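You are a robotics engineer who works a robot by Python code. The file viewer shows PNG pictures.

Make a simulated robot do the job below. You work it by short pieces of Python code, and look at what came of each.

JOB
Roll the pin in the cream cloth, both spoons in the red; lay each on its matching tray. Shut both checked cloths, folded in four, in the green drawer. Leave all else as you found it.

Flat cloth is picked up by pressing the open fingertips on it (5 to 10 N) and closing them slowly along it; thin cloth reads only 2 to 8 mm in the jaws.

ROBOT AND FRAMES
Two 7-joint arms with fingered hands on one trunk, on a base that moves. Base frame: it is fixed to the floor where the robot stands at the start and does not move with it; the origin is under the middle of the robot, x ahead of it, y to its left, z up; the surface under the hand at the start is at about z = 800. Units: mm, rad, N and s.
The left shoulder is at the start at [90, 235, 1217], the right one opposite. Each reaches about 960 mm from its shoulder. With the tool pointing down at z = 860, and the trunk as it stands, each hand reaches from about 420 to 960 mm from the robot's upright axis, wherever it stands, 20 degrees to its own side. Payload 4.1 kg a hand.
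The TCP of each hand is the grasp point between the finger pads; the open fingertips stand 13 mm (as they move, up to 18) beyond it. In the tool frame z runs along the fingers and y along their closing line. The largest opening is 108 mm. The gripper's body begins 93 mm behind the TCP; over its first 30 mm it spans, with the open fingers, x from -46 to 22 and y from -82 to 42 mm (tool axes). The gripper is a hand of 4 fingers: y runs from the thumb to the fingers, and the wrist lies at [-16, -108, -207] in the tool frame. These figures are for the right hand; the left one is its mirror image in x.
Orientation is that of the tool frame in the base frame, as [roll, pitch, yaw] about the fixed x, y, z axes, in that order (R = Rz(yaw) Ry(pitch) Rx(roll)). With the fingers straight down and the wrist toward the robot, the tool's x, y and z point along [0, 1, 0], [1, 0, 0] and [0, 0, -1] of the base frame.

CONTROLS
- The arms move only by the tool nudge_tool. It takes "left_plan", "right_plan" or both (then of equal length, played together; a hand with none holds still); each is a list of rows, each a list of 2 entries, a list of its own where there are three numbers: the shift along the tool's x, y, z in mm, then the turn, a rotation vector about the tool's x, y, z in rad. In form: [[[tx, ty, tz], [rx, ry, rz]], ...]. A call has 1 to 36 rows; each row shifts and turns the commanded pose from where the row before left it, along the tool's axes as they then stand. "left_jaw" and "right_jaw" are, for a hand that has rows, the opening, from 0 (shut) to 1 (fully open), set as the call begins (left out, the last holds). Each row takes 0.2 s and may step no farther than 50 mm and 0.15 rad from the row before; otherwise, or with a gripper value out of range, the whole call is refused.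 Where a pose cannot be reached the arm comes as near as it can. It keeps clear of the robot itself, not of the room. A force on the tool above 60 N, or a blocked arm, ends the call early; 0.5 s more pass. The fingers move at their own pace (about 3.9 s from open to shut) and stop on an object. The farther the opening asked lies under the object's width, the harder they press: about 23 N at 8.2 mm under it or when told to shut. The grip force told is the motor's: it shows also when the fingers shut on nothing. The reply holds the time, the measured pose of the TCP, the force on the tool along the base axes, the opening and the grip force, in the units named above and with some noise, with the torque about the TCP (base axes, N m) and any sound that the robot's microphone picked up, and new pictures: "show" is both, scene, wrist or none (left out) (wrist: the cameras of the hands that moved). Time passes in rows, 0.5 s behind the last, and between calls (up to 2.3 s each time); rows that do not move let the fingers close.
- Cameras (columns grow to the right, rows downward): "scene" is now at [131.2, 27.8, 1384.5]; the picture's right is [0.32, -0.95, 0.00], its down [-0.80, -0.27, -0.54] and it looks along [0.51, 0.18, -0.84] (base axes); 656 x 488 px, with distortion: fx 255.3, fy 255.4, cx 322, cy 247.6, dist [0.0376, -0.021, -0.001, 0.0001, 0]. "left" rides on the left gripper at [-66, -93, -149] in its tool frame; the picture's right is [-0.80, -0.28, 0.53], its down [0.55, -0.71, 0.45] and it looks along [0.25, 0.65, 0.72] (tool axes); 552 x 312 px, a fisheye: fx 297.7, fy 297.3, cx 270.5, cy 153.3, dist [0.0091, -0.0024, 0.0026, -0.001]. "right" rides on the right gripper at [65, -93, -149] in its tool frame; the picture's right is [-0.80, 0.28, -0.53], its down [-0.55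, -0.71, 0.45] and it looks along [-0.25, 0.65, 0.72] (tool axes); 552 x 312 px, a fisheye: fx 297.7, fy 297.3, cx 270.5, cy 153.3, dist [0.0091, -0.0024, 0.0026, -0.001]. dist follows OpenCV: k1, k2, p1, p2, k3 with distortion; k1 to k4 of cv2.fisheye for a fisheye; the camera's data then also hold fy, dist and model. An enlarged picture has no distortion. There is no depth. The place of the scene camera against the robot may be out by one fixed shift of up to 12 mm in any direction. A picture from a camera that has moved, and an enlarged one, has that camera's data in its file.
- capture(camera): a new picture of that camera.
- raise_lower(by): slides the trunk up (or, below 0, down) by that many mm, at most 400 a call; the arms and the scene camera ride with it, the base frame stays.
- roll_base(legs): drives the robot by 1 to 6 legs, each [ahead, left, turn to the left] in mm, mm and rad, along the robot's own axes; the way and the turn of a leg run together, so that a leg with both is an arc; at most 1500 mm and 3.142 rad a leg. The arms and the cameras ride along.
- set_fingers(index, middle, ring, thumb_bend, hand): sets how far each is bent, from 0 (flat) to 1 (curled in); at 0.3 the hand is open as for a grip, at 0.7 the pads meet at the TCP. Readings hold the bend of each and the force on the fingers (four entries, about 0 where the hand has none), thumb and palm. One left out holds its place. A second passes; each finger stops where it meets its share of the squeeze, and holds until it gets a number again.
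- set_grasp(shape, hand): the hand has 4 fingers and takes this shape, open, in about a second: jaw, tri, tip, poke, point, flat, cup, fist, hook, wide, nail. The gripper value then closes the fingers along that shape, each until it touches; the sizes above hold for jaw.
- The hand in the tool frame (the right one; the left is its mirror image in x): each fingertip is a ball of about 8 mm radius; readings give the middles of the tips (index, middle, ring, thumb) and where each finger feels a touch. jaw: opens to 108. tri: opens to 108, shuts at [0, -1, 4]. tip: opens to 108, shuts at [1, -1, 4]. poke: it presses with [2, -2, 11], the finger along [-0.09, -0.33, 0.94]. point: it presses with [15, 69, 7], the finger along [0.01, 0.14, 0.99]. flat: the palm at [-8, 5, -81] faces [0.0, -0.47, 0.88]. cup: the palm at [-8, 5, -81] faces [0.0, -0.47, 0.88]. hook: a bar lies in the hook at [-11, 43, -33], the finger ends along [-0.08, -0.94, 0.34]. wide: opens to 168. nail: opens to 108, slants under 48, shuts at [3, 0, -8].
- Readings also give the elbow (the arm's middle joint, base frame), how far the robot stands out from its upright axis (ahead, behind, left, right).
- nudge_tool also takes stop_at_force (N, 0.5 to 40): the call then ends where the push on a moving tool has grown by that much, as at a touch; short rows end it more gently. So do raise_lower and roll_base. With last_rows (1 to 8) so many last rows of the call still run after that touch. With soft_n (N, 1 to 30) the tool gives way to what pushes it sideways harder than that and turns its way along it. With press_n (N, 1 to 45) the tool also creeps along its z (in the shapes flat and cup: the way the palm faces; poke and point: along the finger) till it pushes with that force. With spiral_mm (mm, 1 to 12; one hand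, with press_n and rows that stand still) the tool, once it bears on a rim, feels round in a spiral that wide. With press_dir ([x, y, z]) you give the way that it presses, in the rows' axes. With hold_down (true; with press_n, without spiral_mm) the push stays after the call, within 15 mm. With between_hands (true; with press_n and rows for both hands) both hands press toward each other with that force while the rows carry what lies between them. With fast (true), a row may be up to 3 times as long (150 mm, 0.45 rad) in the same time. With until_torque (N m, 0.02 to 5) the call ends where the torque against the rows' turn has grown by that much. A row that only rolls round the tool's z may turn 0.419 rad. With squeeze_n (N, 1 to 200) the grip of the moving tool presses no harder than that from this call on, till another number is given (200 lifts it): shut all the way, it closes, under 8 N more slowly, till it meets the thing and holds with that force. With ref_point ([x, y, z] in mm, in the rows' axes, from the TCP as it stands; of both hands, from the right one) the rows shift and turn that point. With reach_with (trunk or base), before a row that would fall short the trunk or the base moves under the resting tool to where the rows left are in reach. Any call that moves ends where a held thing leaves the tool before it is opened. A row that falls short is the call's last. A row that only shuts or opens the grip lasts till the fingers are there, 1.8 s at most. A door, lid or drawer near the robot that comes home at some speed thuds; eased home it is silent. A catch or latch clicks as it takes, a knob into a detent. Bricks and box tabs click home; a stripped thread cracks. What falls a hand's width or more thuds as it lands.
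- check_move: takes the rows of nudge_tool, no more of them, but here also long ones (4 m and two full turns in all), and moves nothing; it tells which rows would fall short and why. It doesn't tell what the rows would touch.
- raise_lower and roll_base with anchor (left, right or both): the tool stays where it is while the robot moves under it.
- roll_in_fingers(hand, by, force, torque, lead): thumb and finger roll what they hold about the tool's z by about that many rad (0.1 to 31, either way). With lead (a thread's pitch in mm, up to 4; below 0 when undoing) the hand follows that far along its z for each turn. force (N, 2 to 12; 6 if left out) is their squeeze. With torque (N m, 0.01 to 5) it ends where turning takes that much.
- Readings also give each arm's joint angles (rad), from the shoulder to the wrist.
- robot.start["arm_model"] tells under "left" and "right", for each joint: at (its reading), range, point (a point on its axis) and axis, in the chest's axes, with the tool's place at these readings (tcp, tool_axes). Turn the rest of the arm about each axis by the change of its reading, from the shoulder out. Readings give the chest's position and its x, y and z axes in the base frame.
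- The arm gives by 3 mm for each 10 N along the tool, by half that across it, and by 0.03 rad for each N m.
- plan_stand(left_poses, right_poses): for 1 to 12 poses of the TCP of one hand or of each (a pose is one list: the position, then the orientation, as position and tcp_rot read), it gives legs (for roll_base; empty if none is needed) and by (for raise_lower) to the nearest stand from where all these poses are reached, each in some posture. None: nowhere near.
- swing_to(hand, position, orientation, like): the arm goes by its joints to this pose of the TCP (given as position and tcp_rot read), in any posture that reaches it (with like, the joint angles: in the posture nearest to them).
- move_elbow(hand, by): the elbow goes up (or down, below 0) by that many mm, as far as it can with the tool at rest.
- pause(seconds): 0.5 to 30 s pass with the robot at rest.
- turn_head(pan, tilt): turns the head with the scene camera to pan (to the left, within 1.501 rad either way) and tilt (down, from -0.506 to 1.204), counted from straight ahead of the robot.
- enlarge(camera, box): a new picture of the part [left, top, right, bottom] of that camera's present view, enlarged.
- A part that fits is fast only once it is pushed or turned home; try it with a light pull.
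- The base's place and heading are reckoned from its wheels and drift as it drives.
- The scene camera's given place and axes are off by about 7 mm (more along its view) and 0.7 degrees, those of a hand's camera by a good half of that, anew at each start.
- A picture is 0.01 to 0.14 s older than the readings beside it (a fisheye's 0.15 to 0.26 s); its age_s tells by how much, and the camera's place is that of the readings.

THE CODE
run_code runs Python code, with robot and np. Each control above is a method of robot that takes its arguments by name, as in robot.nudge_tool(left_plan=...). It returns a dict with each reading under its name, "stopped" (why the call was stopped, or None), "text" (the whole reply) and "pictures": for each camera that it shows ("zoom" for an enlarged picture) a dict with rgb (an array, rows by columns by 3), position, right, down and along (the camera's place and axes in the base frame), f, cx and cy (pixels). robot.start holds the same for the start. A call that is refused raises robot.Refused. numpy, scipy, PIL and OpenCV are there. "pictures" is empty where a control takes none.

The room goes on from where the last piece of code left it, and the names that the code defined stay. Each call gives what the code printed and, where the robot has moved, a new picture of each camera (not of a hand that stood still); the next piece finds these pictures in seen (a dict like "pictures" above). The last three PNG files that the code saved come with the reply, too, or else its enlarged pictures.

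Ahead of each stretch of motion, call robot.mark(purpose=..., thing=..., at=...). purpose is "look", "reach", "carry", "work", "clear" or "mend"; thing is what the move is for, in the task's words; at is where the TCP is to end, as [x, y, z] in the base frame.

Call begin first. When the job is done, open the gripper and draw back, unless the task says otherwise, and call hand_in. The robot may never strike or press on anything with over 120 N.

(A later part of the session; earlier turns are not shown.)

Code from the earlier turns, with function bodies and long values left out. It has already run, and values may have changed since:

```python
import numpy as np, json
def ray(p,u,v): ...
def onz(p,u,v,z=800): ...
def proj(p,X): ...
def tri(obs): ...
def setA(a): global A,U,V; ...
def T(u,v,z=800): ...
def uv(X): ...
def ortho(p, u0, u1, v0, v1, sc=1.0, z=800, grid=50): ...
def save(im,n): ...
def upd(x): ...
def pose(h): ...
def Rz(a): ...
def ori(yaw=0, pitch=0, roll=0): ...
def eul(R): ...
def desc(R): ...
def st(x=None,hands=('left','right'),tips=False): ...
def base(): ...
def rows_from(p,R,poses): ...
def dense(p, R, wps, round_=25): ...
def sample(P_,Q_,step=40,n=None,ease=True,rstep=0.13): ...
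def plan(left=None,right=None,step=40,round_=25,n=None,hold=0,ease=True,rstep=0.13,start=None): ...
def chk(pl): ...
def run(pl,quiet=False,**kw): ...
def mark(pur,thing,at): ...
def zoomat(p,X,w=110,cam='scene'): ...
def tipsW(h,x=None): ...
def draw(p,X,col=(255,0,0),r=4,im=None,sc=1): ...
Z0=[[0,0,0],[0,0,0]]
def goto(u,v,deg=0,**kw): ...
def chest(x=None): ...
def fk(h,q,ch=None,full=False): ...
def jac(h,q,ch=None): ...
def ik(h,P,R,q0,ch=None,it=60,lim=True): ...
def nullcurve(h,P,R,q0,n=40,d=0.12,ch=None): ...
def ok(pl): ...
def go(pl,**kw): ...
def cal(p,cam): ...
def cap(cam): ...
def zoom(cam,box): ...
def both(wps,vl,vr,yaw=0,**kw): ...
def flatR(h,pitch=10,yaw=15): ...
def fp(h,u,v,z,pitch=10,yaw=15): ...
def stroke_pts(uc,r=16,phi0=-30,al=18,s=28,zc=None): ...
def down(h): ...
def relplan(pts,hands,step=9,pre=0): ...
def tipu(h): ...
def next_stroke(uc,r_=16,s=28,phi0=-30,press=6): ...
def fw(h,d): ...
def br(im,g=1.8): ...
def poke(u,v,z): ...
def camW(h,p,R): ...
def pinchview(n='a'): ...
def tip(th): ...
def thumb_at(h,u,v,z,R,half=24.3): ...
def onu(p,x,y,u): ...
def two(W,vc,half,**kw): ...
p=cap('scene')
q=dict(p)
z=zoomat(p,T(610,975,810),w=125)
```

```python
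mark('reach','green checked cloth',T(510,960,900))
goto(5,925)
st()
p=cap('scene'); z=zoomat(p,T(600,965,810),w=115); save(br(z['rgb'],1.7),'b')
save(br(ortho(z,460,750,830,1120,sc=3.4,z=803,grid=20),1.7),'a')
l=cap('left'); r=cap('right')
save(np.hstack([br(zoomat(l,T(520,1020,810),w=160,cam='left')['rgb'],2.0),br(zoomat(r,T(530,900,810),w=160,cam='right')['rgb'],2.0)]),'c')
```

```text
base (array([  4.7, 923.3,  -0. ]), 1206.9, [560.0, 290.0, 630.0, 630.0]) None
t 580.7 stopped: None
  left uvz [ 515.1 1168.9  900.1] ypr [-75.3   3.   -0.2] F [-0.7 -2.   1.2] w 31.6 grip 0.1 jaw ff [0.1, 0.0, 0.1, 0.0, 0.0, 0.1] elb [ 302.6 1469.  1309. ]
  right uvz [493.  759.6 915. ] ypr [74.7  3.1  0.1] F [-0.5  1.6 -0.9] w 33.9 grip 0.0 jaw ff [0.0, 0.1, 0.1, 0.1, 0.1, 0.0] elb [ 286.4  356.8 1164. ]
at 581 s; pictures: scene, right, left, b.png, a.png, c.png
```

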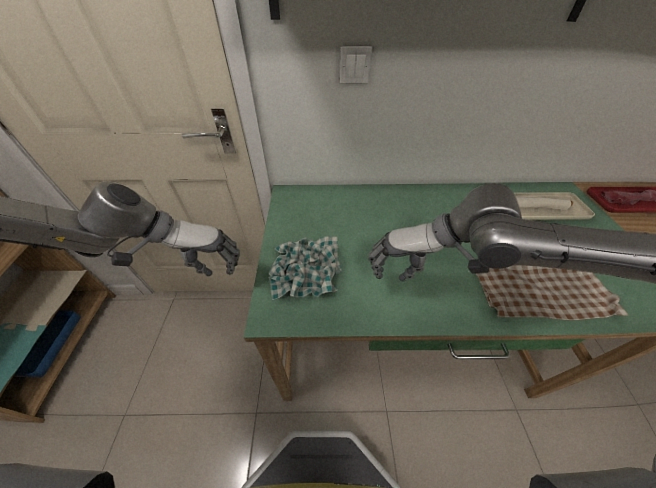

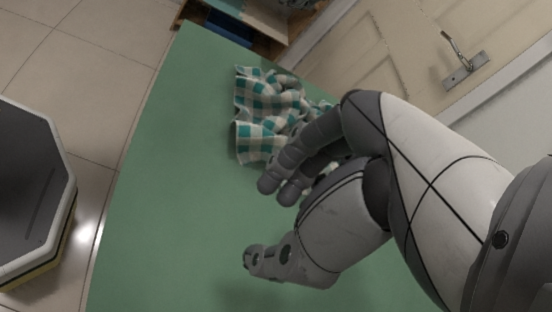

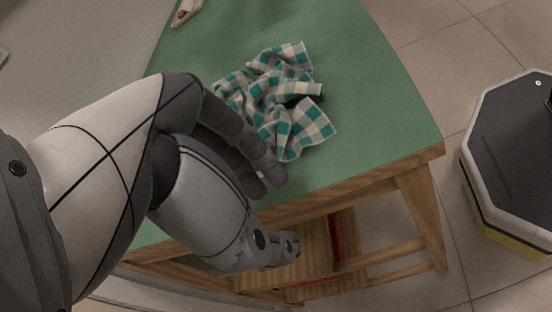

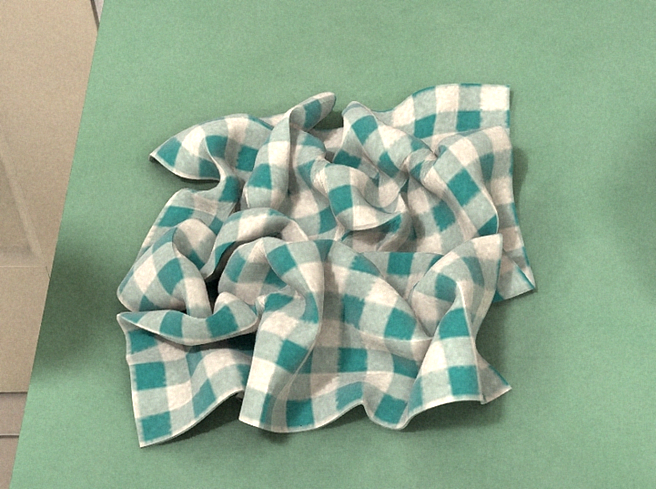

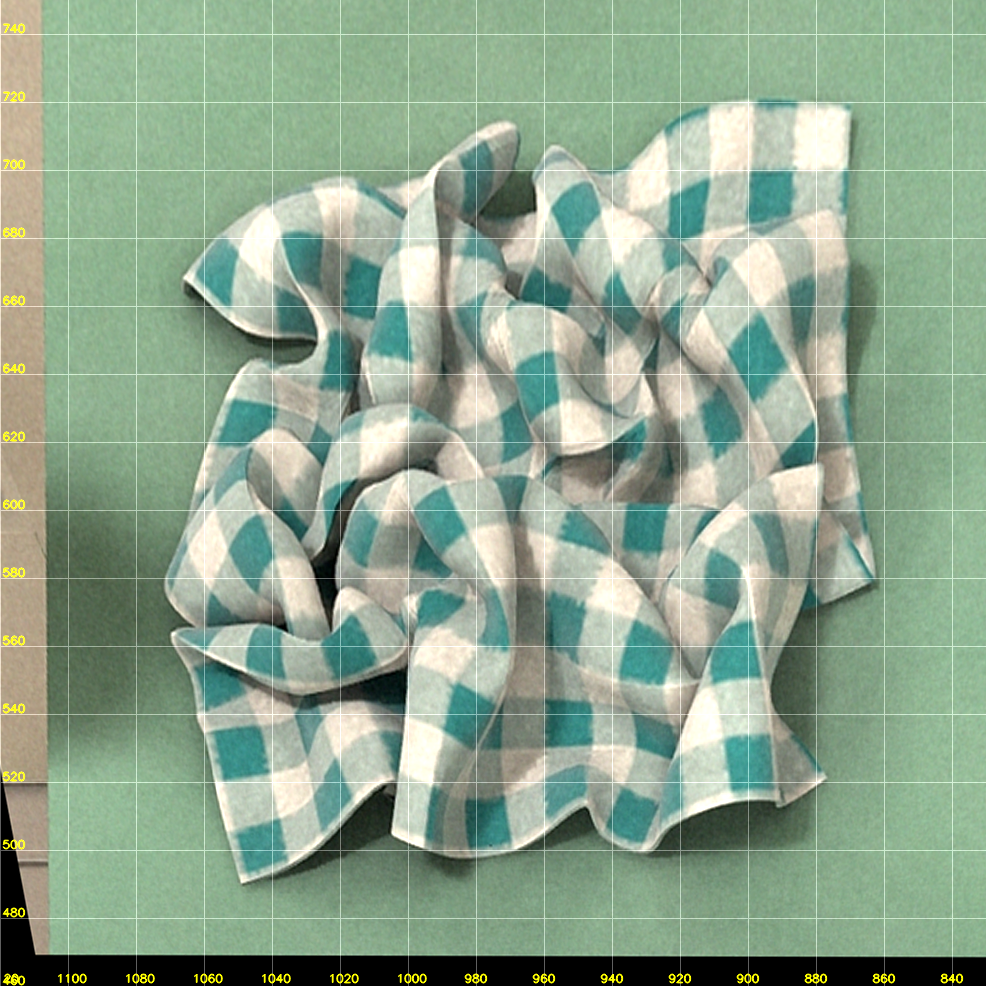

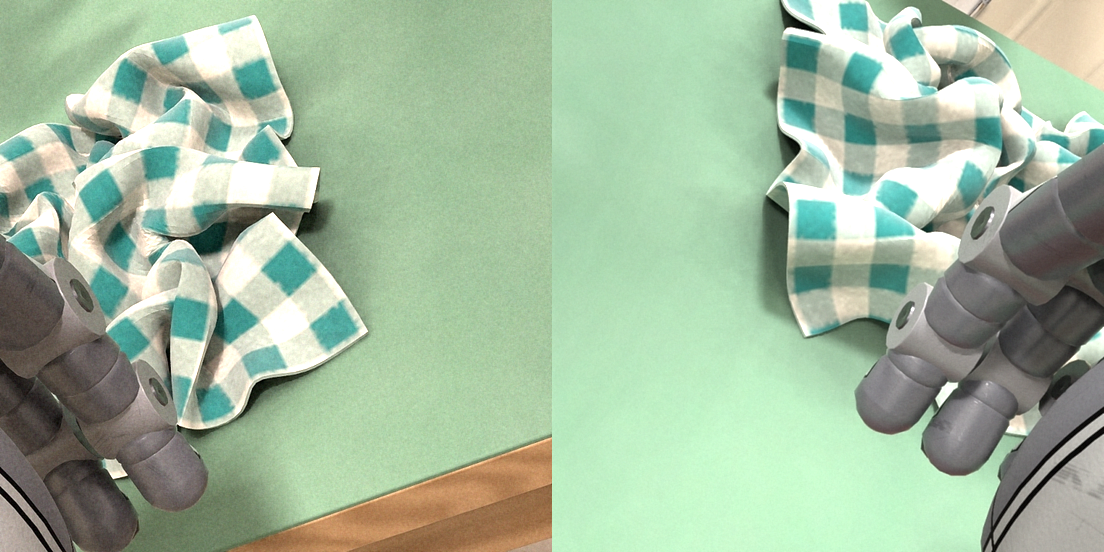

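```python
zl=zoomat(l,T(520,1020,810),w=160,cam='left'); zr=zoomat(r,T(530,900,810),w=160,cam='right')
def t_(name,obs): X,e=tri(obs); print(name,uv(X),e)
t_('NL corner',[(zl,368,333),(z,140,447)])
t_('NL crest',[(zl,272,213),(z,240,392)])
t_('NL teal1',[(zl,336,328),(z,156,426)])
t_('NL teal2',[(zl,288,272),(z,203,400)])
t_('NL teal3',[(zl,265,358),(z,151,375)])
t_('NR corner',[(zr,253,337),(z,510,389)])
t_('NR corner',[(zl,253,15),(z,510,389)])
t_('NR teal near',[(zr,262,218),(z,463,380),(zl,253,78)])
t_('NR teal 2',[(zr,340,222),(z,455,325),(zl,172,48)])
t_('NR valley',[(zl,293,135),(z,402,428)])
```

```text
NL corner [ 491.3 1049.5  800.7] [0.1, 0.1]
NL crest [ 507.6 1002.3  823.1] [0.7, 0.7]
NL teal1 [ 501.2 1043.1  802. ] [0.3, 0.3]
NL teal2 [ 509.8 1020.7  812.3] [0.4, 0.4]
NL teal3 [ 525.7 1047.6  807.2] [0.4, 0.4]
NR corner [524.2 877.5 799.9] [1.5, 1.5]
NR corner [505.8 879.3 820.9] [3.2, 3.2]
NR teal near [513.  907.3 818.4] [5.8, 7.6, 7.0]
NR teal 2 [532.4 904.8 841.1] [1.9, 1.3, 0.9]
NR valley [505.5 928.8 791.9] [0.5, 0.5]
at 581 s; pictures: 945_zoom.png, 946_zoom.png
```

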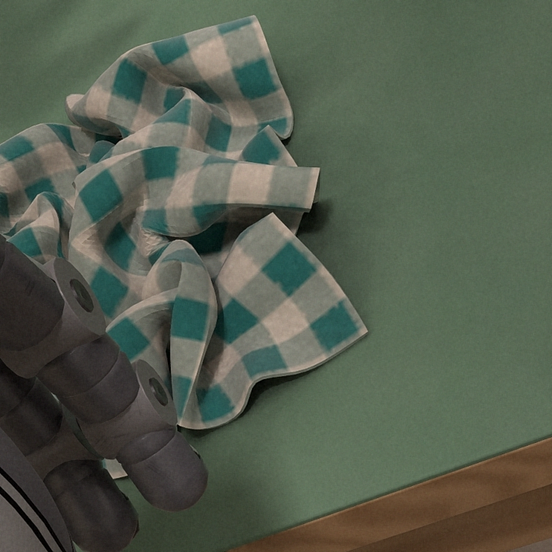

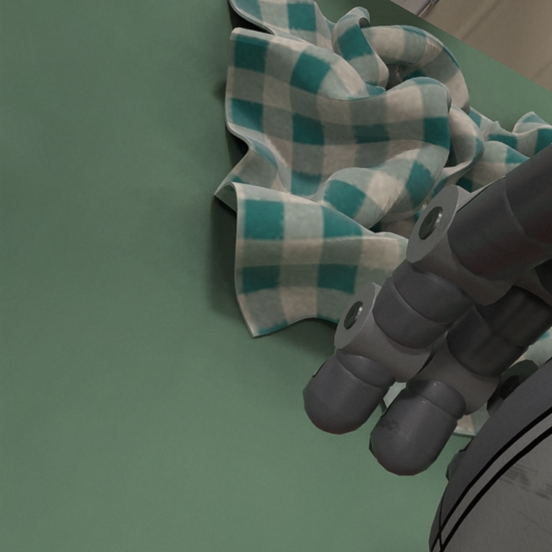

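```python
mark('reach','near corners of the green checked cloth',T(515,963,830))
Rl=ori(-85,35); Rr=ori(90,35); hf=32
pl=plan(left=[thumb_at('left',499,1050,860,Rl,hf),thumb_at('left',499,1043,810.5,Rl,hf)],right=[thumb_at('right',529,868,860,Rr,hf),thumb_at('right',530,884,810.5,Rr,hf)],step=18,round_=14)
go(pl,left_jaw=0.45,right_jaw=0.45,squeeze_n=200)
pd=[0,-float(np.sin(np.radians(35))),float(np.cos(np.radians(35)))]
run({'left_plan':[Z0]*2,'right_plan':[Z0]*2},press_n=5,press_dir=pd)
p=cap('scene'); z=zoomat(p,T(560,965,810),w=125); save(br(z['rgb'],1.7),'b')
save(np.hstack([br(zoom('left',[190,100,402,312])['rgb'],2.0),br(zoom('right',[140,100,352,312])['rgb'],2.0)]),'a')
```

```text
t 583.7 stopped: None
  left uvz [ 500.  1020.3  831.2] ypr [-85.1  34.9   0. ] F [1.7 2.3 3.4] w 47.5 grip 0.0 jaw ff [0.1, 0.0, 0.0, 0.0, 0.2, 0.1] elb [ 302.3 1457.8 1098. ]
  right uvz [529.  909.1 831.4] ypr [89.8 34.9  0.1] F [-0.3 -0.  -0.7] w 47.6 grip 0.0 jaw ff [0.1, 0.0, 0.0, 0.0, 0.0, 0.0] elb [ 316.9  450.3 1008. ]
  | left joints allow a turn about the tool's z of: [4.363, -2.618]
  | right joints allow a turn about the tool's z of: [0.175, -6.283]
t 584.7 stopped: None
  left uvz [ 500.  1019.9  831. ] ypr [-85.2  34.7   0.1] F [1.9 3.8 5.7] w 48.5 grip 0.2 jaw ff [0.0, 0.1, 0.1, 0.1, 0.9, 0.0] elb [ 303.6 1457.3 1098. ]
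  right uvz [529.4 907.9 830. ] ypr [89.8 34.7  0. ] F [-0.6 -2.5  5.7] w 47.1 grip 0.1 jaw ff [0.0, 0.1, 0.1, 0.0, 0.0, 0.1] elb [ 316.9  450.3 1007. ]
  | left joints allow a turn about the tool's z of: [4.363, -2.618]
  | right joints allow a turn about the tool's z of: [0.175, -6.283]
at 585 s; pictures: scene, right, left, b.png, a.png
```

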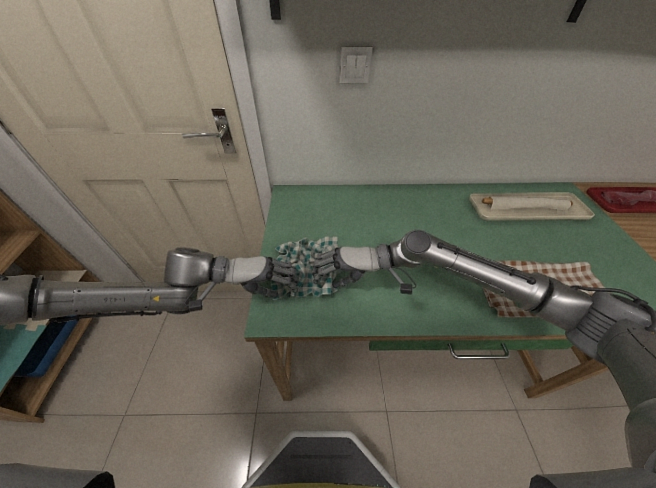

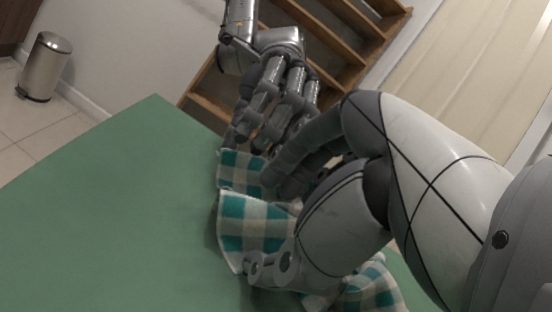

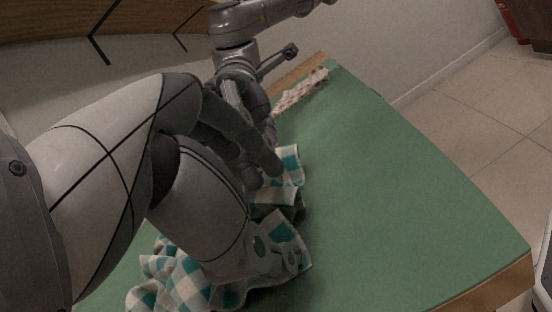

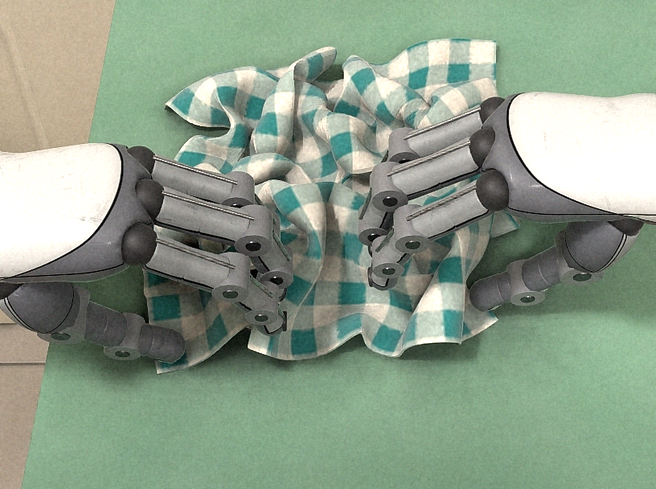

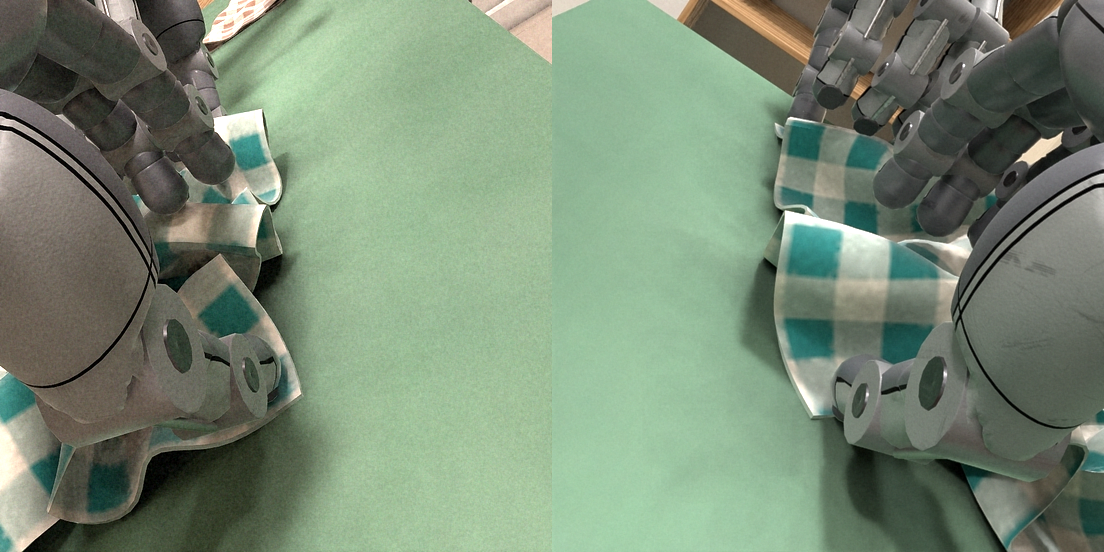

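```python
mark('work','near edge of the green checked cloth',T(495,920,830))
def slide(h,du,dv,n): 
    d=pose(h)[1].T@((U*du+V*dv)/n); return [[d.tolist(),[0,0,0]]]*n
run({'left_plan':slide('left',-6,18,12),'right_plan':slide('right',-36,-112,12)},press_n=5,press_dir=pd)
p=cap('scene'); z=zoomat(p,T(560,925,810),w=160); save(br(z['rgb'],1.7),'b')
save(np.hstack([br(zoom('left',[190,100,402,312])['rgb'],2.0),br(zoom('right',[140,100,352,312])['rgb'],2.0)]),'a')
```

```text
t 587.6 stopped: None
  left uvz [ 493.  1036.4  830.4] ypr [-85.3  35.    0.2] F [ 0.8 -4.7  7.4] w 48.2 grip 0.1 jaw ff [0.0, 0.0, 0.1, 0.0, 2.1, 0.0] elb [ 291.8 1466.2 1102. ]
  right uvz [492.8 798.3 831.3] ypr [89.9 35.1 -0.2] F [-0.9  5.3  6.6] w 53.3 grip 0.0 jaw ff [0.1, 0.0, 0.0, 0.0, 0.0, 0.0] elb [ 241.2  387.6 1019. ]
  | left joints allow a turn about the tool's z of: [4.363, -2.618]
  | right joints allow a turn about the tool's z of: [0.524, -2.793]
at 588 s; pictures: scene, right, left, b.png, a.png
```

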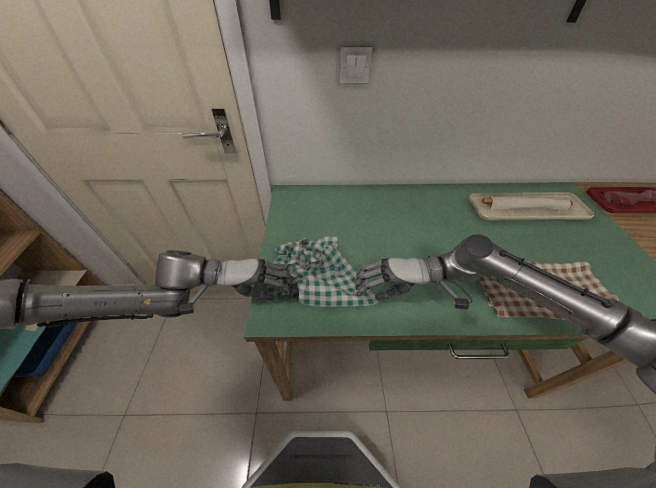

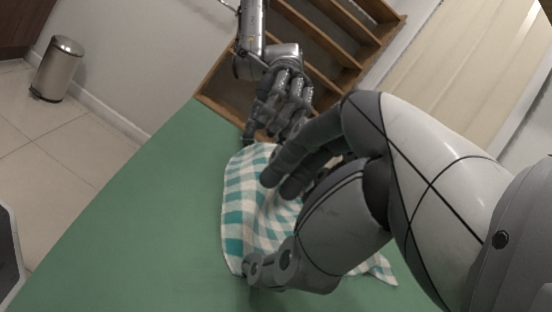

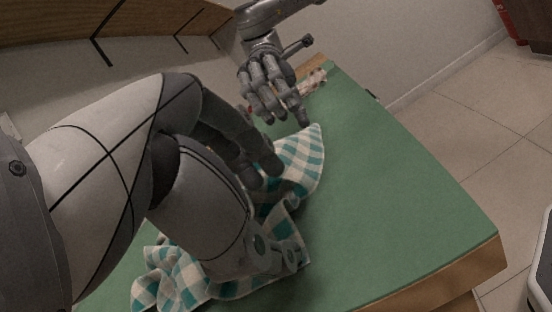

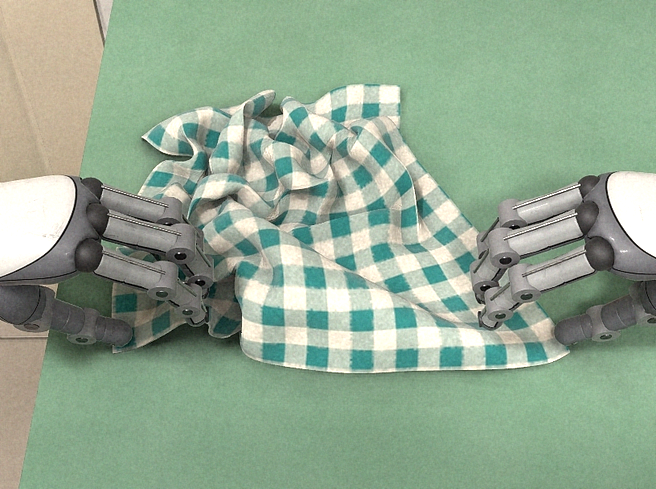

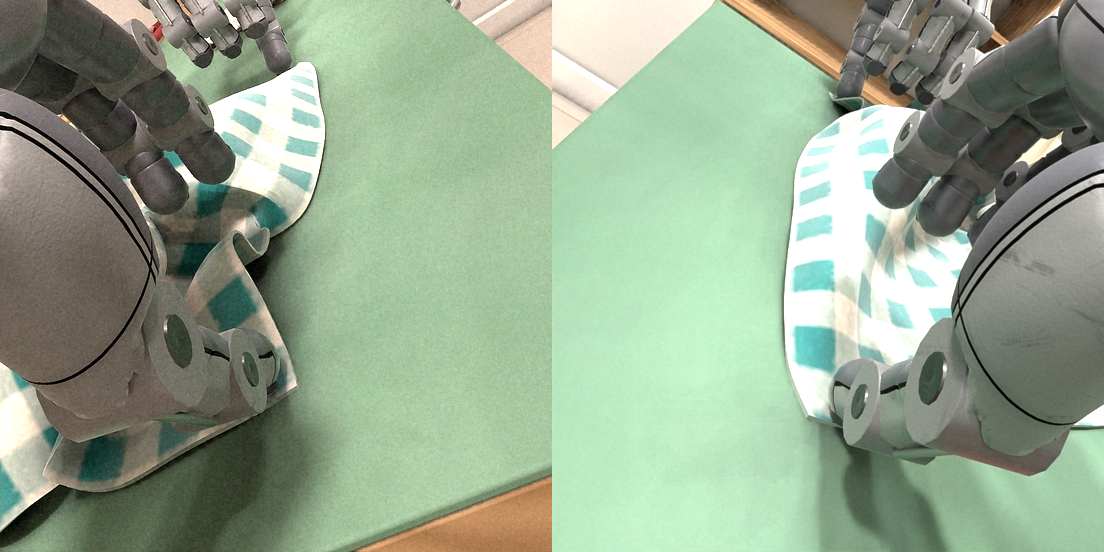

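```python
mark('work','near right corner of the green checked cloth',T(492,765,835))
P,R=pose('right'); th=uv(P+R@np.array([-1.5,-33,3.2])); print('thumb',th)
go(plan(right=[thumb_at('right',th[0],th[1]+1,809.0,ori(90,1.2),half=26)],step=6,rstep=0.09),right_jaw=0.33)
run({'right_plan':[Z0]*2},press_n=8)
run({'right_plan':[[[0,2.0,0],[0,0,0]]]*6+[Z0]*4},press_n=8,right_jaw=0,squeeze_n=12)
ur=uv(pose('right')[0])
go(plan(right=[(T(ur[0],ur[1]-12,832),ori(90,2)),(T(ur[0]-1,ur[1]-45,835),ori(90,2))],step=12,hold=1))
st(tips=True)
p=cap('scene'); z=zoomat(p,T(560,915,810),w=160); save(br(z['rgb'],1.7),'b')
save(np.hstack([br(zoom('left',[190,100,402,312])['rgb'],2.0),br(zoom('right',[140,100,352,312])['rgb'],2.0)]),'a')
```

```text
thumb [494.3 773.1 809.7]
t 589.7 stopped: None
  right uvz [493.4 799.8 813.2] ypr [90.2  1.2 -0.1] F [-0.5  4.7  7. ] w 36.4 grip 0.1 jaw ff [0.0, 0.1, 0.1, 0.0, 0.0, 0.0] elb [ 320.5  404.5 1081. ]
  | right joints allow a turn about the tool's z of: [2.094, -4.014]
t 590.6 stopped: None
  right uvz [493.1 801.3 813.5] ypr [90.2  1.2 -0.2] F [-0.7  6.4  8.4] w 37.3 grip 0.0 jaw ff [0.0, 0.0, 0.0, 0.1, 0.1, 0.0] elb [ 321.   405.9 1081. ]
  | right joints allow a turn about the tool's z of: [2.094, -4.014]
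t 593.1 stopped: None
  right uvz [492.9 808.5 812.6] ypr [90.2  1.  -0.1] F [-0.5 -2.5  4.5] w 0.0 grip 12.2 jaw ff [0.1, 0.1, 0.0, 0.0, 0.1, 0.1] elb [ 325.1  411.1 1076. ]
  | right joints allow a turn about the tool's z of: [2.443, -4.014]
t 594.8 stopped: stopped in row 3 (right hand): the held thing left the tool; the commanded pose is now the measured one
  right uvz [492.6 793.2 826.8] ypr [90.1  1.9  0.3] F [-0.4  1.4 -0.8] w 4.5 grip 2.9 jaw ff [0.1, 0.1, 0.0, 0.0, 0.0, 0.0] elb [ 317.1  397.5 1091. ]
  | right joints allow a turn about the tool's z of: [1.92, -4.014]
  | stopped in row 3 (right hand): the held thing left the tool; the commanded pose is now the measured one
t 594.8 stopped: stopped in row 3 (right hand): the held thing left the tool; the commanded pose is now the measured one
  left uvz [ 492.3 1036.1  833.1] ypr [-85.1  34.9   0. ] F [-2.3 -2.3  4.8] w 51.0 grip 0.2 jaw ff [0.0, 0.0, 0.0, 0.0, 1.3, 0.1] elb [ 291.4 1467.1 1104. ]
    tips [[-7.7, 31.8, 4.2], [10.3, 32.2, 3.9], [28.2, 32.1, 0.9], [2.6, -34.9, 2.8]] q [0.789, 1.14, -1.536, 1.857, 0.051, 0.482, 0.794] bend [0.52, 0.52, 0.52, 0.5]
  right uvz [492.6 793.2 826.8] ypr [90.1  1.9  0.3] F [-0.4  1.4 -0.8] w 4.5 grip 2.9 jaw ff [0.1, 0.1, 0.0, 0.0, 0.0, 0.0] elb [ 317.1  397.5 1091. ]
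    tips [[8.9, 2.4, 3.4], [-10.0, 2.1, 3.2], [-26.5, 4.6, 1.0], [0.2, -13.7, 1.7]] q [0.798, 1.037, -1.122, 2.166, 1.412, -0.85, -0.436] bend [0.71, 0.72, 0.71, 0.64]
  | right joints allow a turn about the tool's z of: [1.92, -4.014]
  | stopped in row 3 (right hand): the held thing left the tool; the commanded pose is now the measured one
at 595 s; pictures: scene, right, b.png, a.png
```

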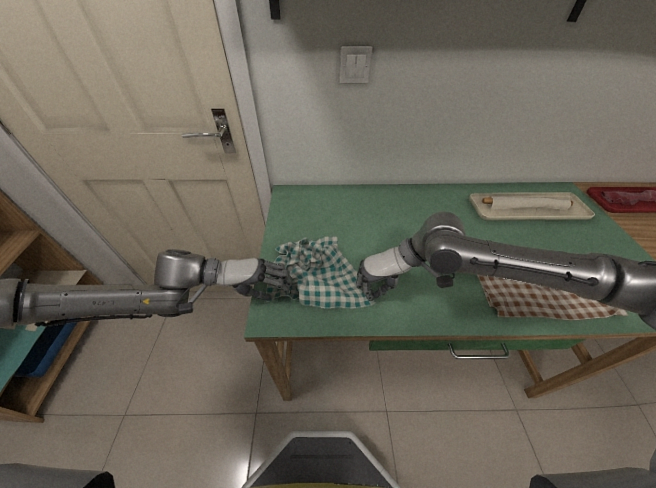

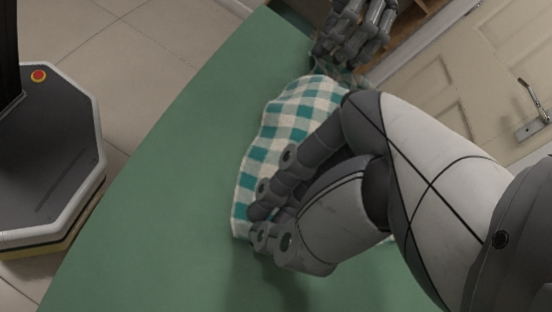

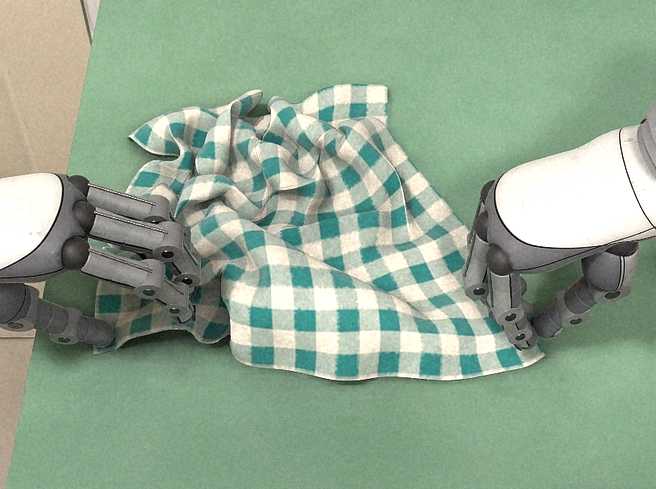

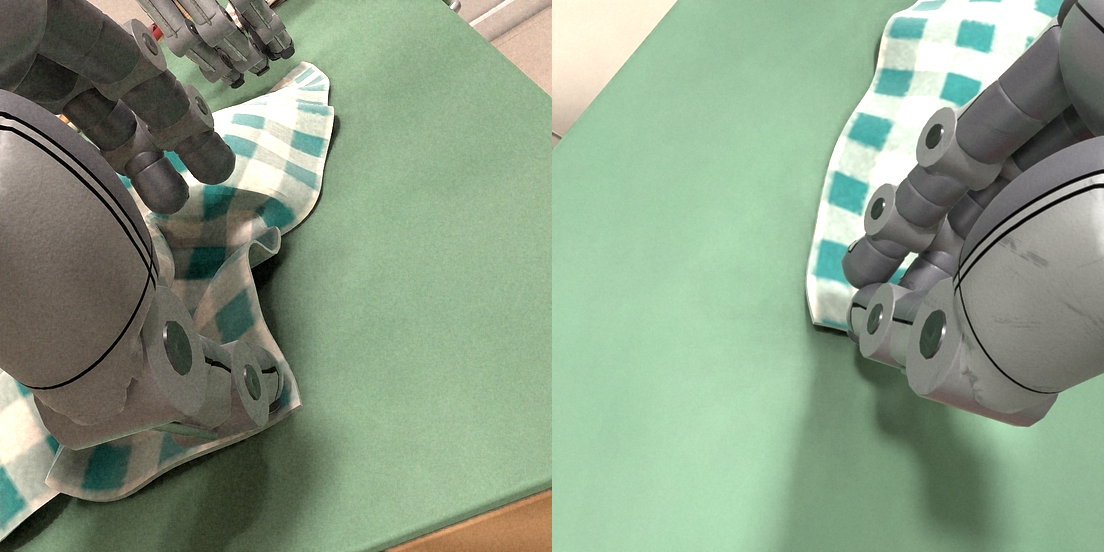

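```python
r=cap('right'); zr=zoom('right',[170,130,330,290])
save(np.hstack([br(ortho(zr,460,580,750,890,sc=4,z=802,grid=10),1.8),br(ortho(z,460,580,750,890,sc=4,z=802,grid=10),1.7)]),'a')
save(br(zoomat(p,T(505,1030,810),w=50)['rgb'],1.9),'b')
```

```text
at 595 s; pictures: a.png, b.png
```

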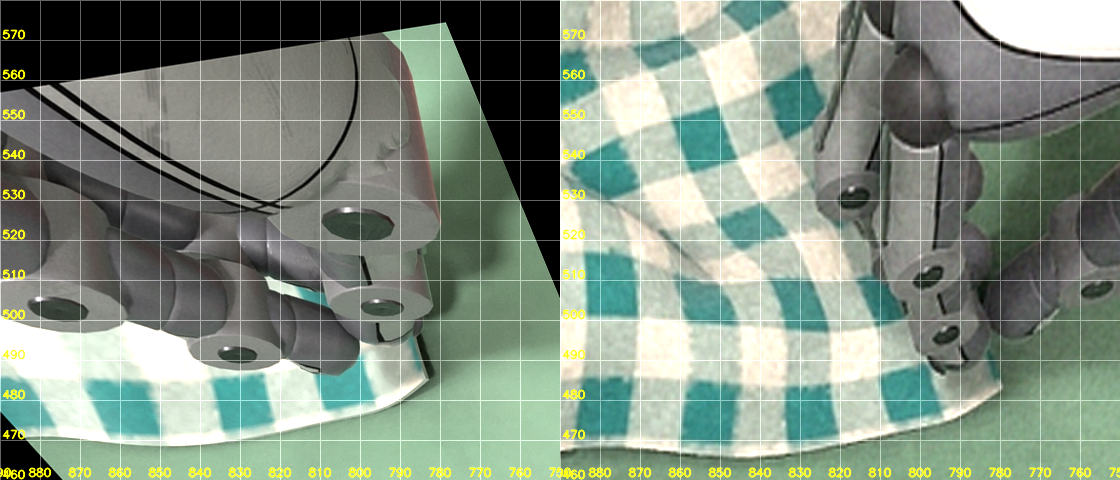

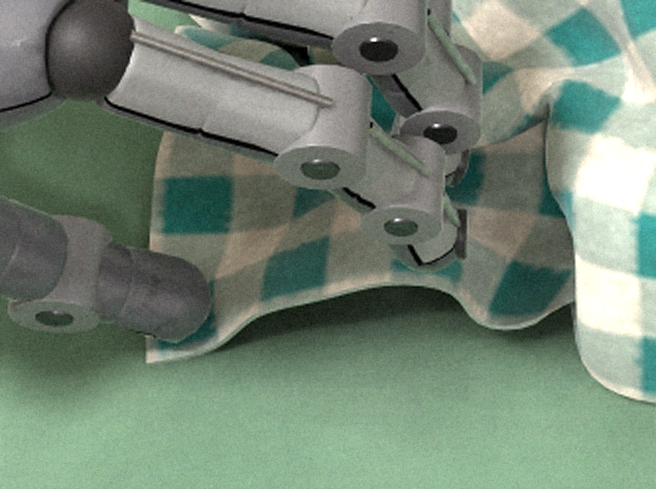

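```python
mark('mend','near corners of the green checked cloth',T(490,925,813))
P,R=pose('left'); th=uv(P+R@np.array([2.5,-34,3.0])); print('thumb',th)
Rr=ori(92,0.2)
pl=plan(left=[thumb_at('left',th[0],th[1]-1,810.0,ori(-87,16),half=29),thumb_at('left',th[0],th[1]-1,809.0,ori(-88,0.3),half=26)],
        right=[thumb_at('right',488,788,826,Rr,half=33),thumb_at('right',488,789,809.0,Rr,half=33)],step=6,rstep=0.08,round_=6)
go(pl,left_jaw=0.33,right_jaw=0.47,squeeze_n=200)
run({'left_plan':[Z0]*3,'right_plan':[Z0]*3},press_n=9)
run({'left_plan':[[[0,1.4,0],[0,0,0]]]*7+[Z0]*5,'right_plan':[[[0,1.0,0],[0,0,0]]]*7+[Z0]*5},press_n=9,left_jaw=0,right_jaw=0,squeeze_n=12)
ul=uv(pose('left')[0]);ur=uv(pose('right')[0])
go(plan(left=[(T(ul[0],ul[1]+4,833),ori(-90,2))],right=[(T(ur[0],ur[1]-14,833),ori(90,2))],step=10,hold=1))
st(tips=True)
p=cap('scene'); z=zoomat(p,T(560,915,810),w=160); save(br(z['rgb'],1.7),'b')
save(np.hstack([br(zoom('left',[190,100,402,312])['rgb'],2.0),br(zoom('right',[140,100,352,312])['rgb'],2.0)]),'a')
```

```text
thumb [ 492.6 1062.4  811.2]
t 597.1 stopped: None
  left uvz [ 492.7 1034.8  813.4] ypr [-88.3   0.3   0. ] F [-0.3 -2.9  8.3] w 25.2 grip 0.3 jaw ff [0.0, 0.0, 0.1, 0.0, 0.0, 0.0] elb [ 414.3 1370.9 1256. ]
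  right uvz [485.1 821.6 813.4] ypr [92.2  0.4  0. ] F [0.5 1.7 3.1] w 50.3 grip 0.1 jaw ff [0.0, 0.0, 0.1, 0.0, 0.0, 0.0] elb [ 331.6  418.5 1073. ]
  | left joints allow a turn about the tool's z of: [4.887, -2.618]
  | right joints allow a turn about the tool's z of: [2.443, -4.014]
t 598.4 stopped: None
  left uvz [ 492.7 1035.2  813.4] ypr [-88.4   0.4   0.1] F [-0.5 -3.2  9.5] w 25.4 grip 0.3 jaw ff [0.0, 0.0, 0.0, 0.0, 0.0, 0.1] elb [ 413.9 1371.8 1255. ]
  right uvz [485.3 821.8 812.9] ypr [92.1  0.2  0. ] F [-1.7  2.7  8.2] w 51.7 grip 0.0 jaw ff [0.1, 0.1, 0.0, 0.0, 0.0, 0.0] elb [ 332.1  419.9 1072. ]
  | left joints allow a turn about the tool's z of: [4.887, -2.618]
  | right joints allow a turn about the tool's z of: [2.443, -4.014]
t 601.3 stopped: None
  left uvz [ 492.1 1027.3  813.1] ypr [-88.1   0.2   0.1] F [-4.  -0.1  9.6] w 5.3 grip 11.9 jaw ff [0.0, 0.0, 0.1, 0.1, 0.0, 0.0] elb [ 418.6 1364.  1255. ]
  right uvz [484.6 831.3 812.2] ypr [92.1  0.9  0. ] F [0.4 7.6 9.1] w 16.2 grip 11.9 jaw ff [0.1, 0.0, 0.1, 0.1, 0.0, 0.0] elb [ 334.5  424.3 1068. ]
  | left joints allow a turn about the tool's z of: [4.887, -2.618]
  | right joints allow a turn about the tool's z of: [2.443, -4.014]
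t 603.5 stopped: None
  left uvz [ 493.1 1030.6  829. ] ypr [-89.8   1.8  -0.1] F [-0.5 -1.   0.5] w 0.3 grip 11.7 jaw ff [0.0, 0.0, 0.0, 0.0, 0.1, 0.0] elb [ 410.4 1374.6 1264. ]
  right uvz [485.3 814.5 829.1] ypr [89.8  1.3 -0.2] F [-0.6  0.9 -1.2] w 2.3 grip 12.7 jaw ff [0.0, 0.0, 0.0, 0.0, 0.0, 0.0] elb [ 323.3  408.  1081. ]
  | left joints allow a turn about the tool's z of: [4.887, -2.618]
  | right joints allow a turn about the tool's z of: [2.269, -4.014]
t 603.5 stopped: None
  left uvz [ 493.1 1030.6  829. ] ypr [-89.8   1.8  -0.1] F [-0.5 -1.   0.5] w 0.3 grip 11.7 jaw ff [0.0, 0.0, 0.0, 0.0, 0.1, 0.0] elb [ 410.4 1374.6 1264. ]
    tips [[-8.5, 5.2, 5.1], [9.3, 7.0, 3.8], [26.8, 2.4, 1.2], [-0.4, -9.1, 3.2]] q [1.536, 0.983, -2.251, 1.957, -0.131, 0.143, 1.267] bend [0.7, 0.7, 0.71, 0.69]
  right uvz [485.3 814.5 829.1] ypr [89.8  1.3 -0.2] F [-0.6  0.9 -1.2] w 2.3 grip 12.7 jaw ff [0.0, 0.0, 0.0, 0.0, 0.0, 0.0] elb [ 323.3  408.  1081. ]
    tips [[9.2, 8.1, 2.4], [-10.1, 4.3, 6.4], [-26.4, 0.6, -0.6], [1.5, -9.1, 1.5]] q [0.799, 0.995, -1.133, 2.201, 1.314, -0.873, -0.333] bend [0.7, 0.7, 0.72, 0.67]
  | left joints allow a turn about the tool's z of: [4.887, -2.618]
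  | right joints allow a turn about the tool's z of: [2.269, -4.014]
at 604 s; pictures: scene, right, left, b.png, a.png
```

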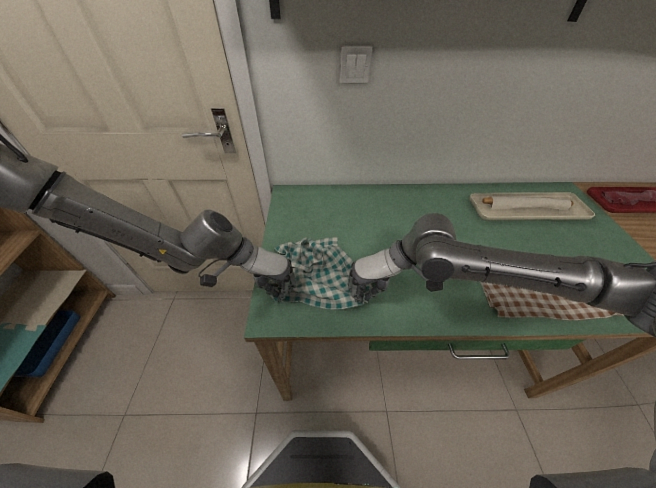

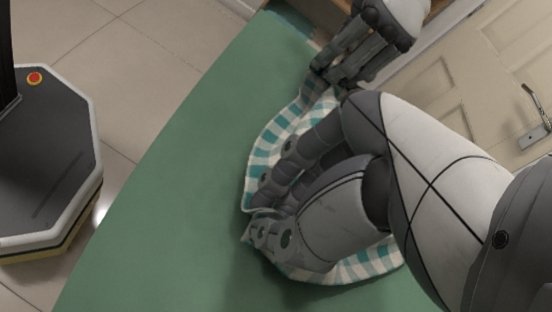

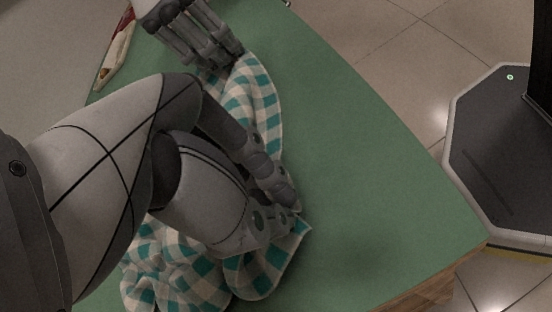

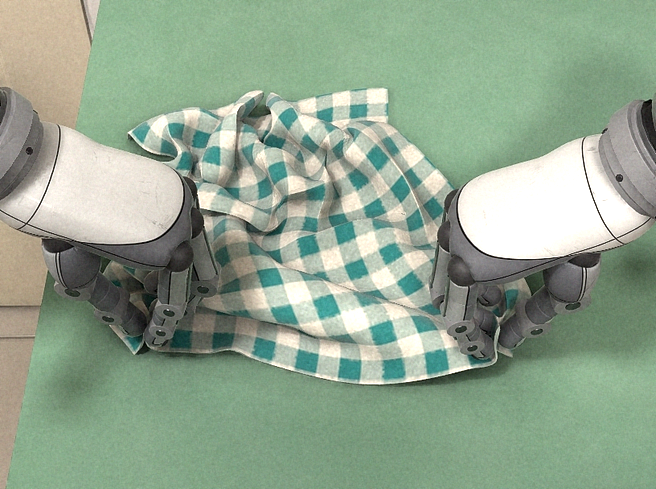

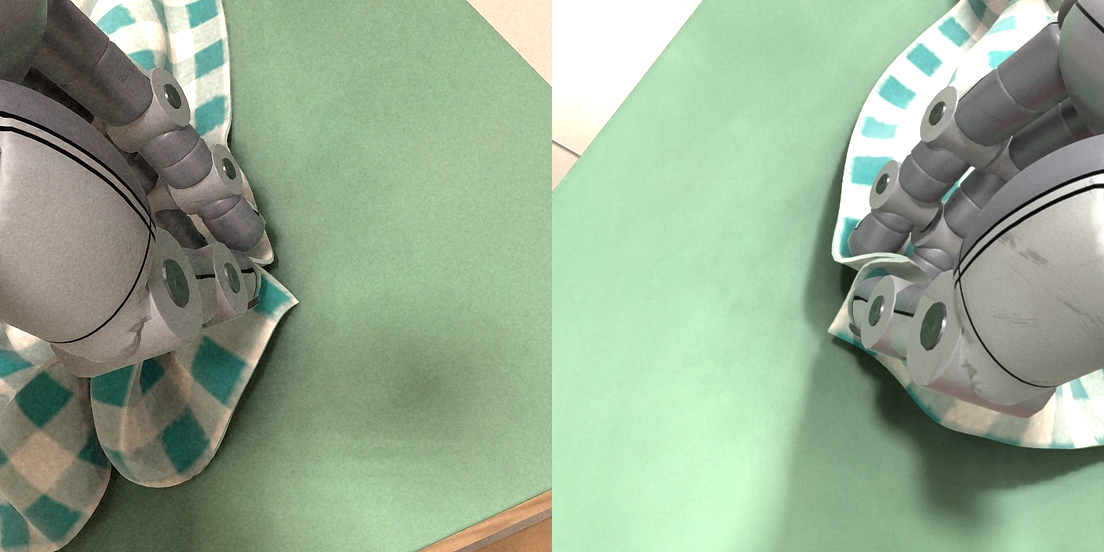

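```python
mark('carry','green checked cloth',T(510,923,1160))
W=[(520,900,923,4),(550,1030,923,10),(510,1160,923,15)]
pl=plan(left=[(T(u,vc+111,z_),ori(-90,pt)) for u,z_,vc,pt in W],right=[(T(u,vc-111,z_),ori(90,pt)) for u,z_,vc,pt in W],step=24,round_=40,hold=2)
go(pl)
p=cap('scene'); z=zoomat(p,T(520,923,1000),w=230); save(br(z['rgb'],1.7),'b')
```

```text
t 607.7 stopped: None
  left uvz [ 509.2 1035.7 1159.8] ypr [-90.2  15.2   0.1] F [-2.2  1.  -0.3] w 0.0 grip 12.4 jaw ff [0.0, 0.1, 0.0, 0.1, 0.1, 0.0] elb [ 291.1 1425.  1422. ]
  right uvz [ 510.5  812.6 1159.8] ypr [90.3 15.1  0.1] F [-0.8  1.6 -1. ] w 1.2 grip 11.5 jaw ff [0.0, 0.1, 0.0, 0.0, 0.0, 0.0] elb [ 334.3  384.5 1237. ]
  | left joints allow a turn about the tool's z of: [5.585, -0.698]
  | right joints allow a turn about the tool's z of: [1.047, -2.967]
at 609 s; pictures: scene, right, left, b.png
```

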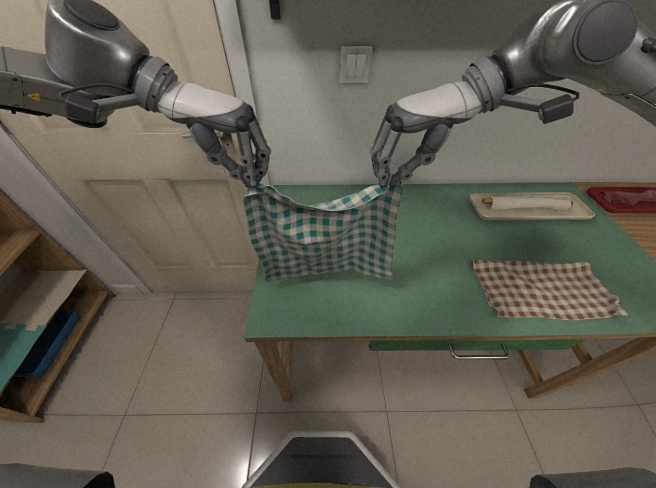

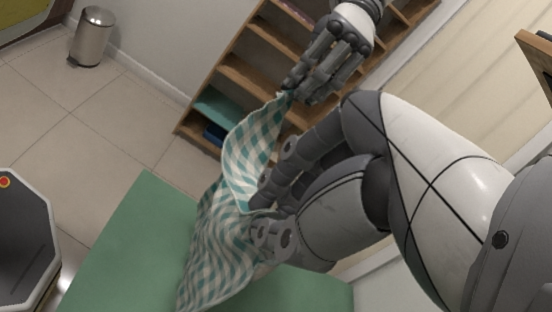

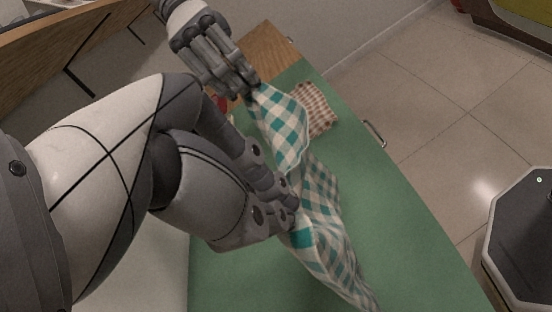

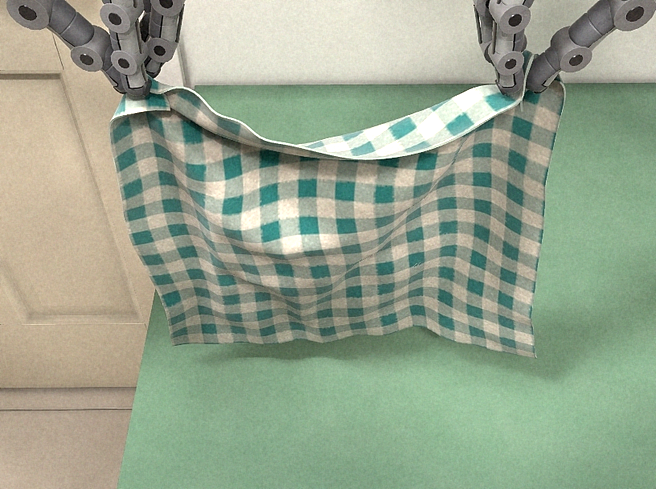

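```python
for px in [(535,357),(340,338),(173,345)]:
    print(px,[uv(onu(z,*px,u)) for u in (510,525,540)])
mark('carry','green checked cloth',T(436,705,1122))
goto(10,700)
vc=(uv(pose('left')[0])[1]+uv(pose('right')[0])[1])/2; print('vc',vc); vc=708
go(two([(432,1128,15)],vc,118,step=14,hold=3))
mark('work','green checked cloth, first fold',T(715,vc,888))
go(two([(445,1104,15),(612,950,10),(665,915,8),(712,890,6)],vc,118,step=15,round_=12,hold=1))
p=cap('scene'); z=zoomat(p,T(570,vc,820),w=190); save(br(z['rgb'],1.7),'b')
save(br(ortho(z,400,700,vc-200,vc+200,sc=2.4,z=801,grid=20),1.7),'a')
```

```text
(535, 357) [array([510. , 745. , 866.6]), array([525. , 737.6, 844.2]), array([540. , 730.2, 821.8])]
(340, 338) [array([510. , 914.6, 895.5]), array([525. , 914.3, 874.3]), array([540. , 914. , 853.1])]
(173, 345) [array([ 510. , 1056.2,  885.6]), array([ 525. , 1061.9,  864. ]), array([ 540. , 1067.6,  842.4])]
base (array([ 13.6, 703.2,  -0.1]), 1207.2, [570.0, 290.0, 590.0, 610.0]) None
vc 703.8851544832737
t 615.6 stopped: None
  left uvz [ 432.3  826.1 1128. ] ypr [-90.2  15.3   0.1] F [-0.   3.8 -1.1] w 0.0 grip 12.1 jaw ff [0.0, 0.0, 0.0, 0.0, 0.1, 0.1] elb [ 255.  1246.2 1394. ]
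  right uvz [ 431.6  590.1 1127.5] ypr [90.3 15.1  0.1] F [ 0.2  1.3 -0.9] w 1.2 grip 11.9 jaw ff [0.0, 0.1, 0.0, 0.0, 0.0, 0.0] elb [ 289.7  131.2 1239. ]
  | left joints allow a turn about the tool's z of: [5.585, -0.524]
  | right joints allow a turn about the tool's z of: [0.0, -3.316]
t 622.2 stopped: None
  left uvz [712.  828.5 889. ] ypr [-89.7   5.9   0. ] F [-1.7 -0.   0.7] w 0.0 grip 12.1 jaw ff [0.1, 0.1, 0.1, 0.1, 0.1, 0.1] elb [ 451.9 1095.1 1237. ]
  right uvz [713.2 587.7 890.5] ypr [89.4  5.8 -0.1] F [-1.   2.  -0.9] w 1.3 grip 11.8 jaw ff [0.0, 0.0, 0.0, 0.1, 0.0, 0.0] elb [ 424.   288.3 1113. ]
  | left joints allow a turn about the tool's z of: [0.873, -4.189]
  | right joints allow a turn about the tool's z of: [3.665, -1.047]
at 622 s; pictures: scene, right, left, b.png, a.png
```

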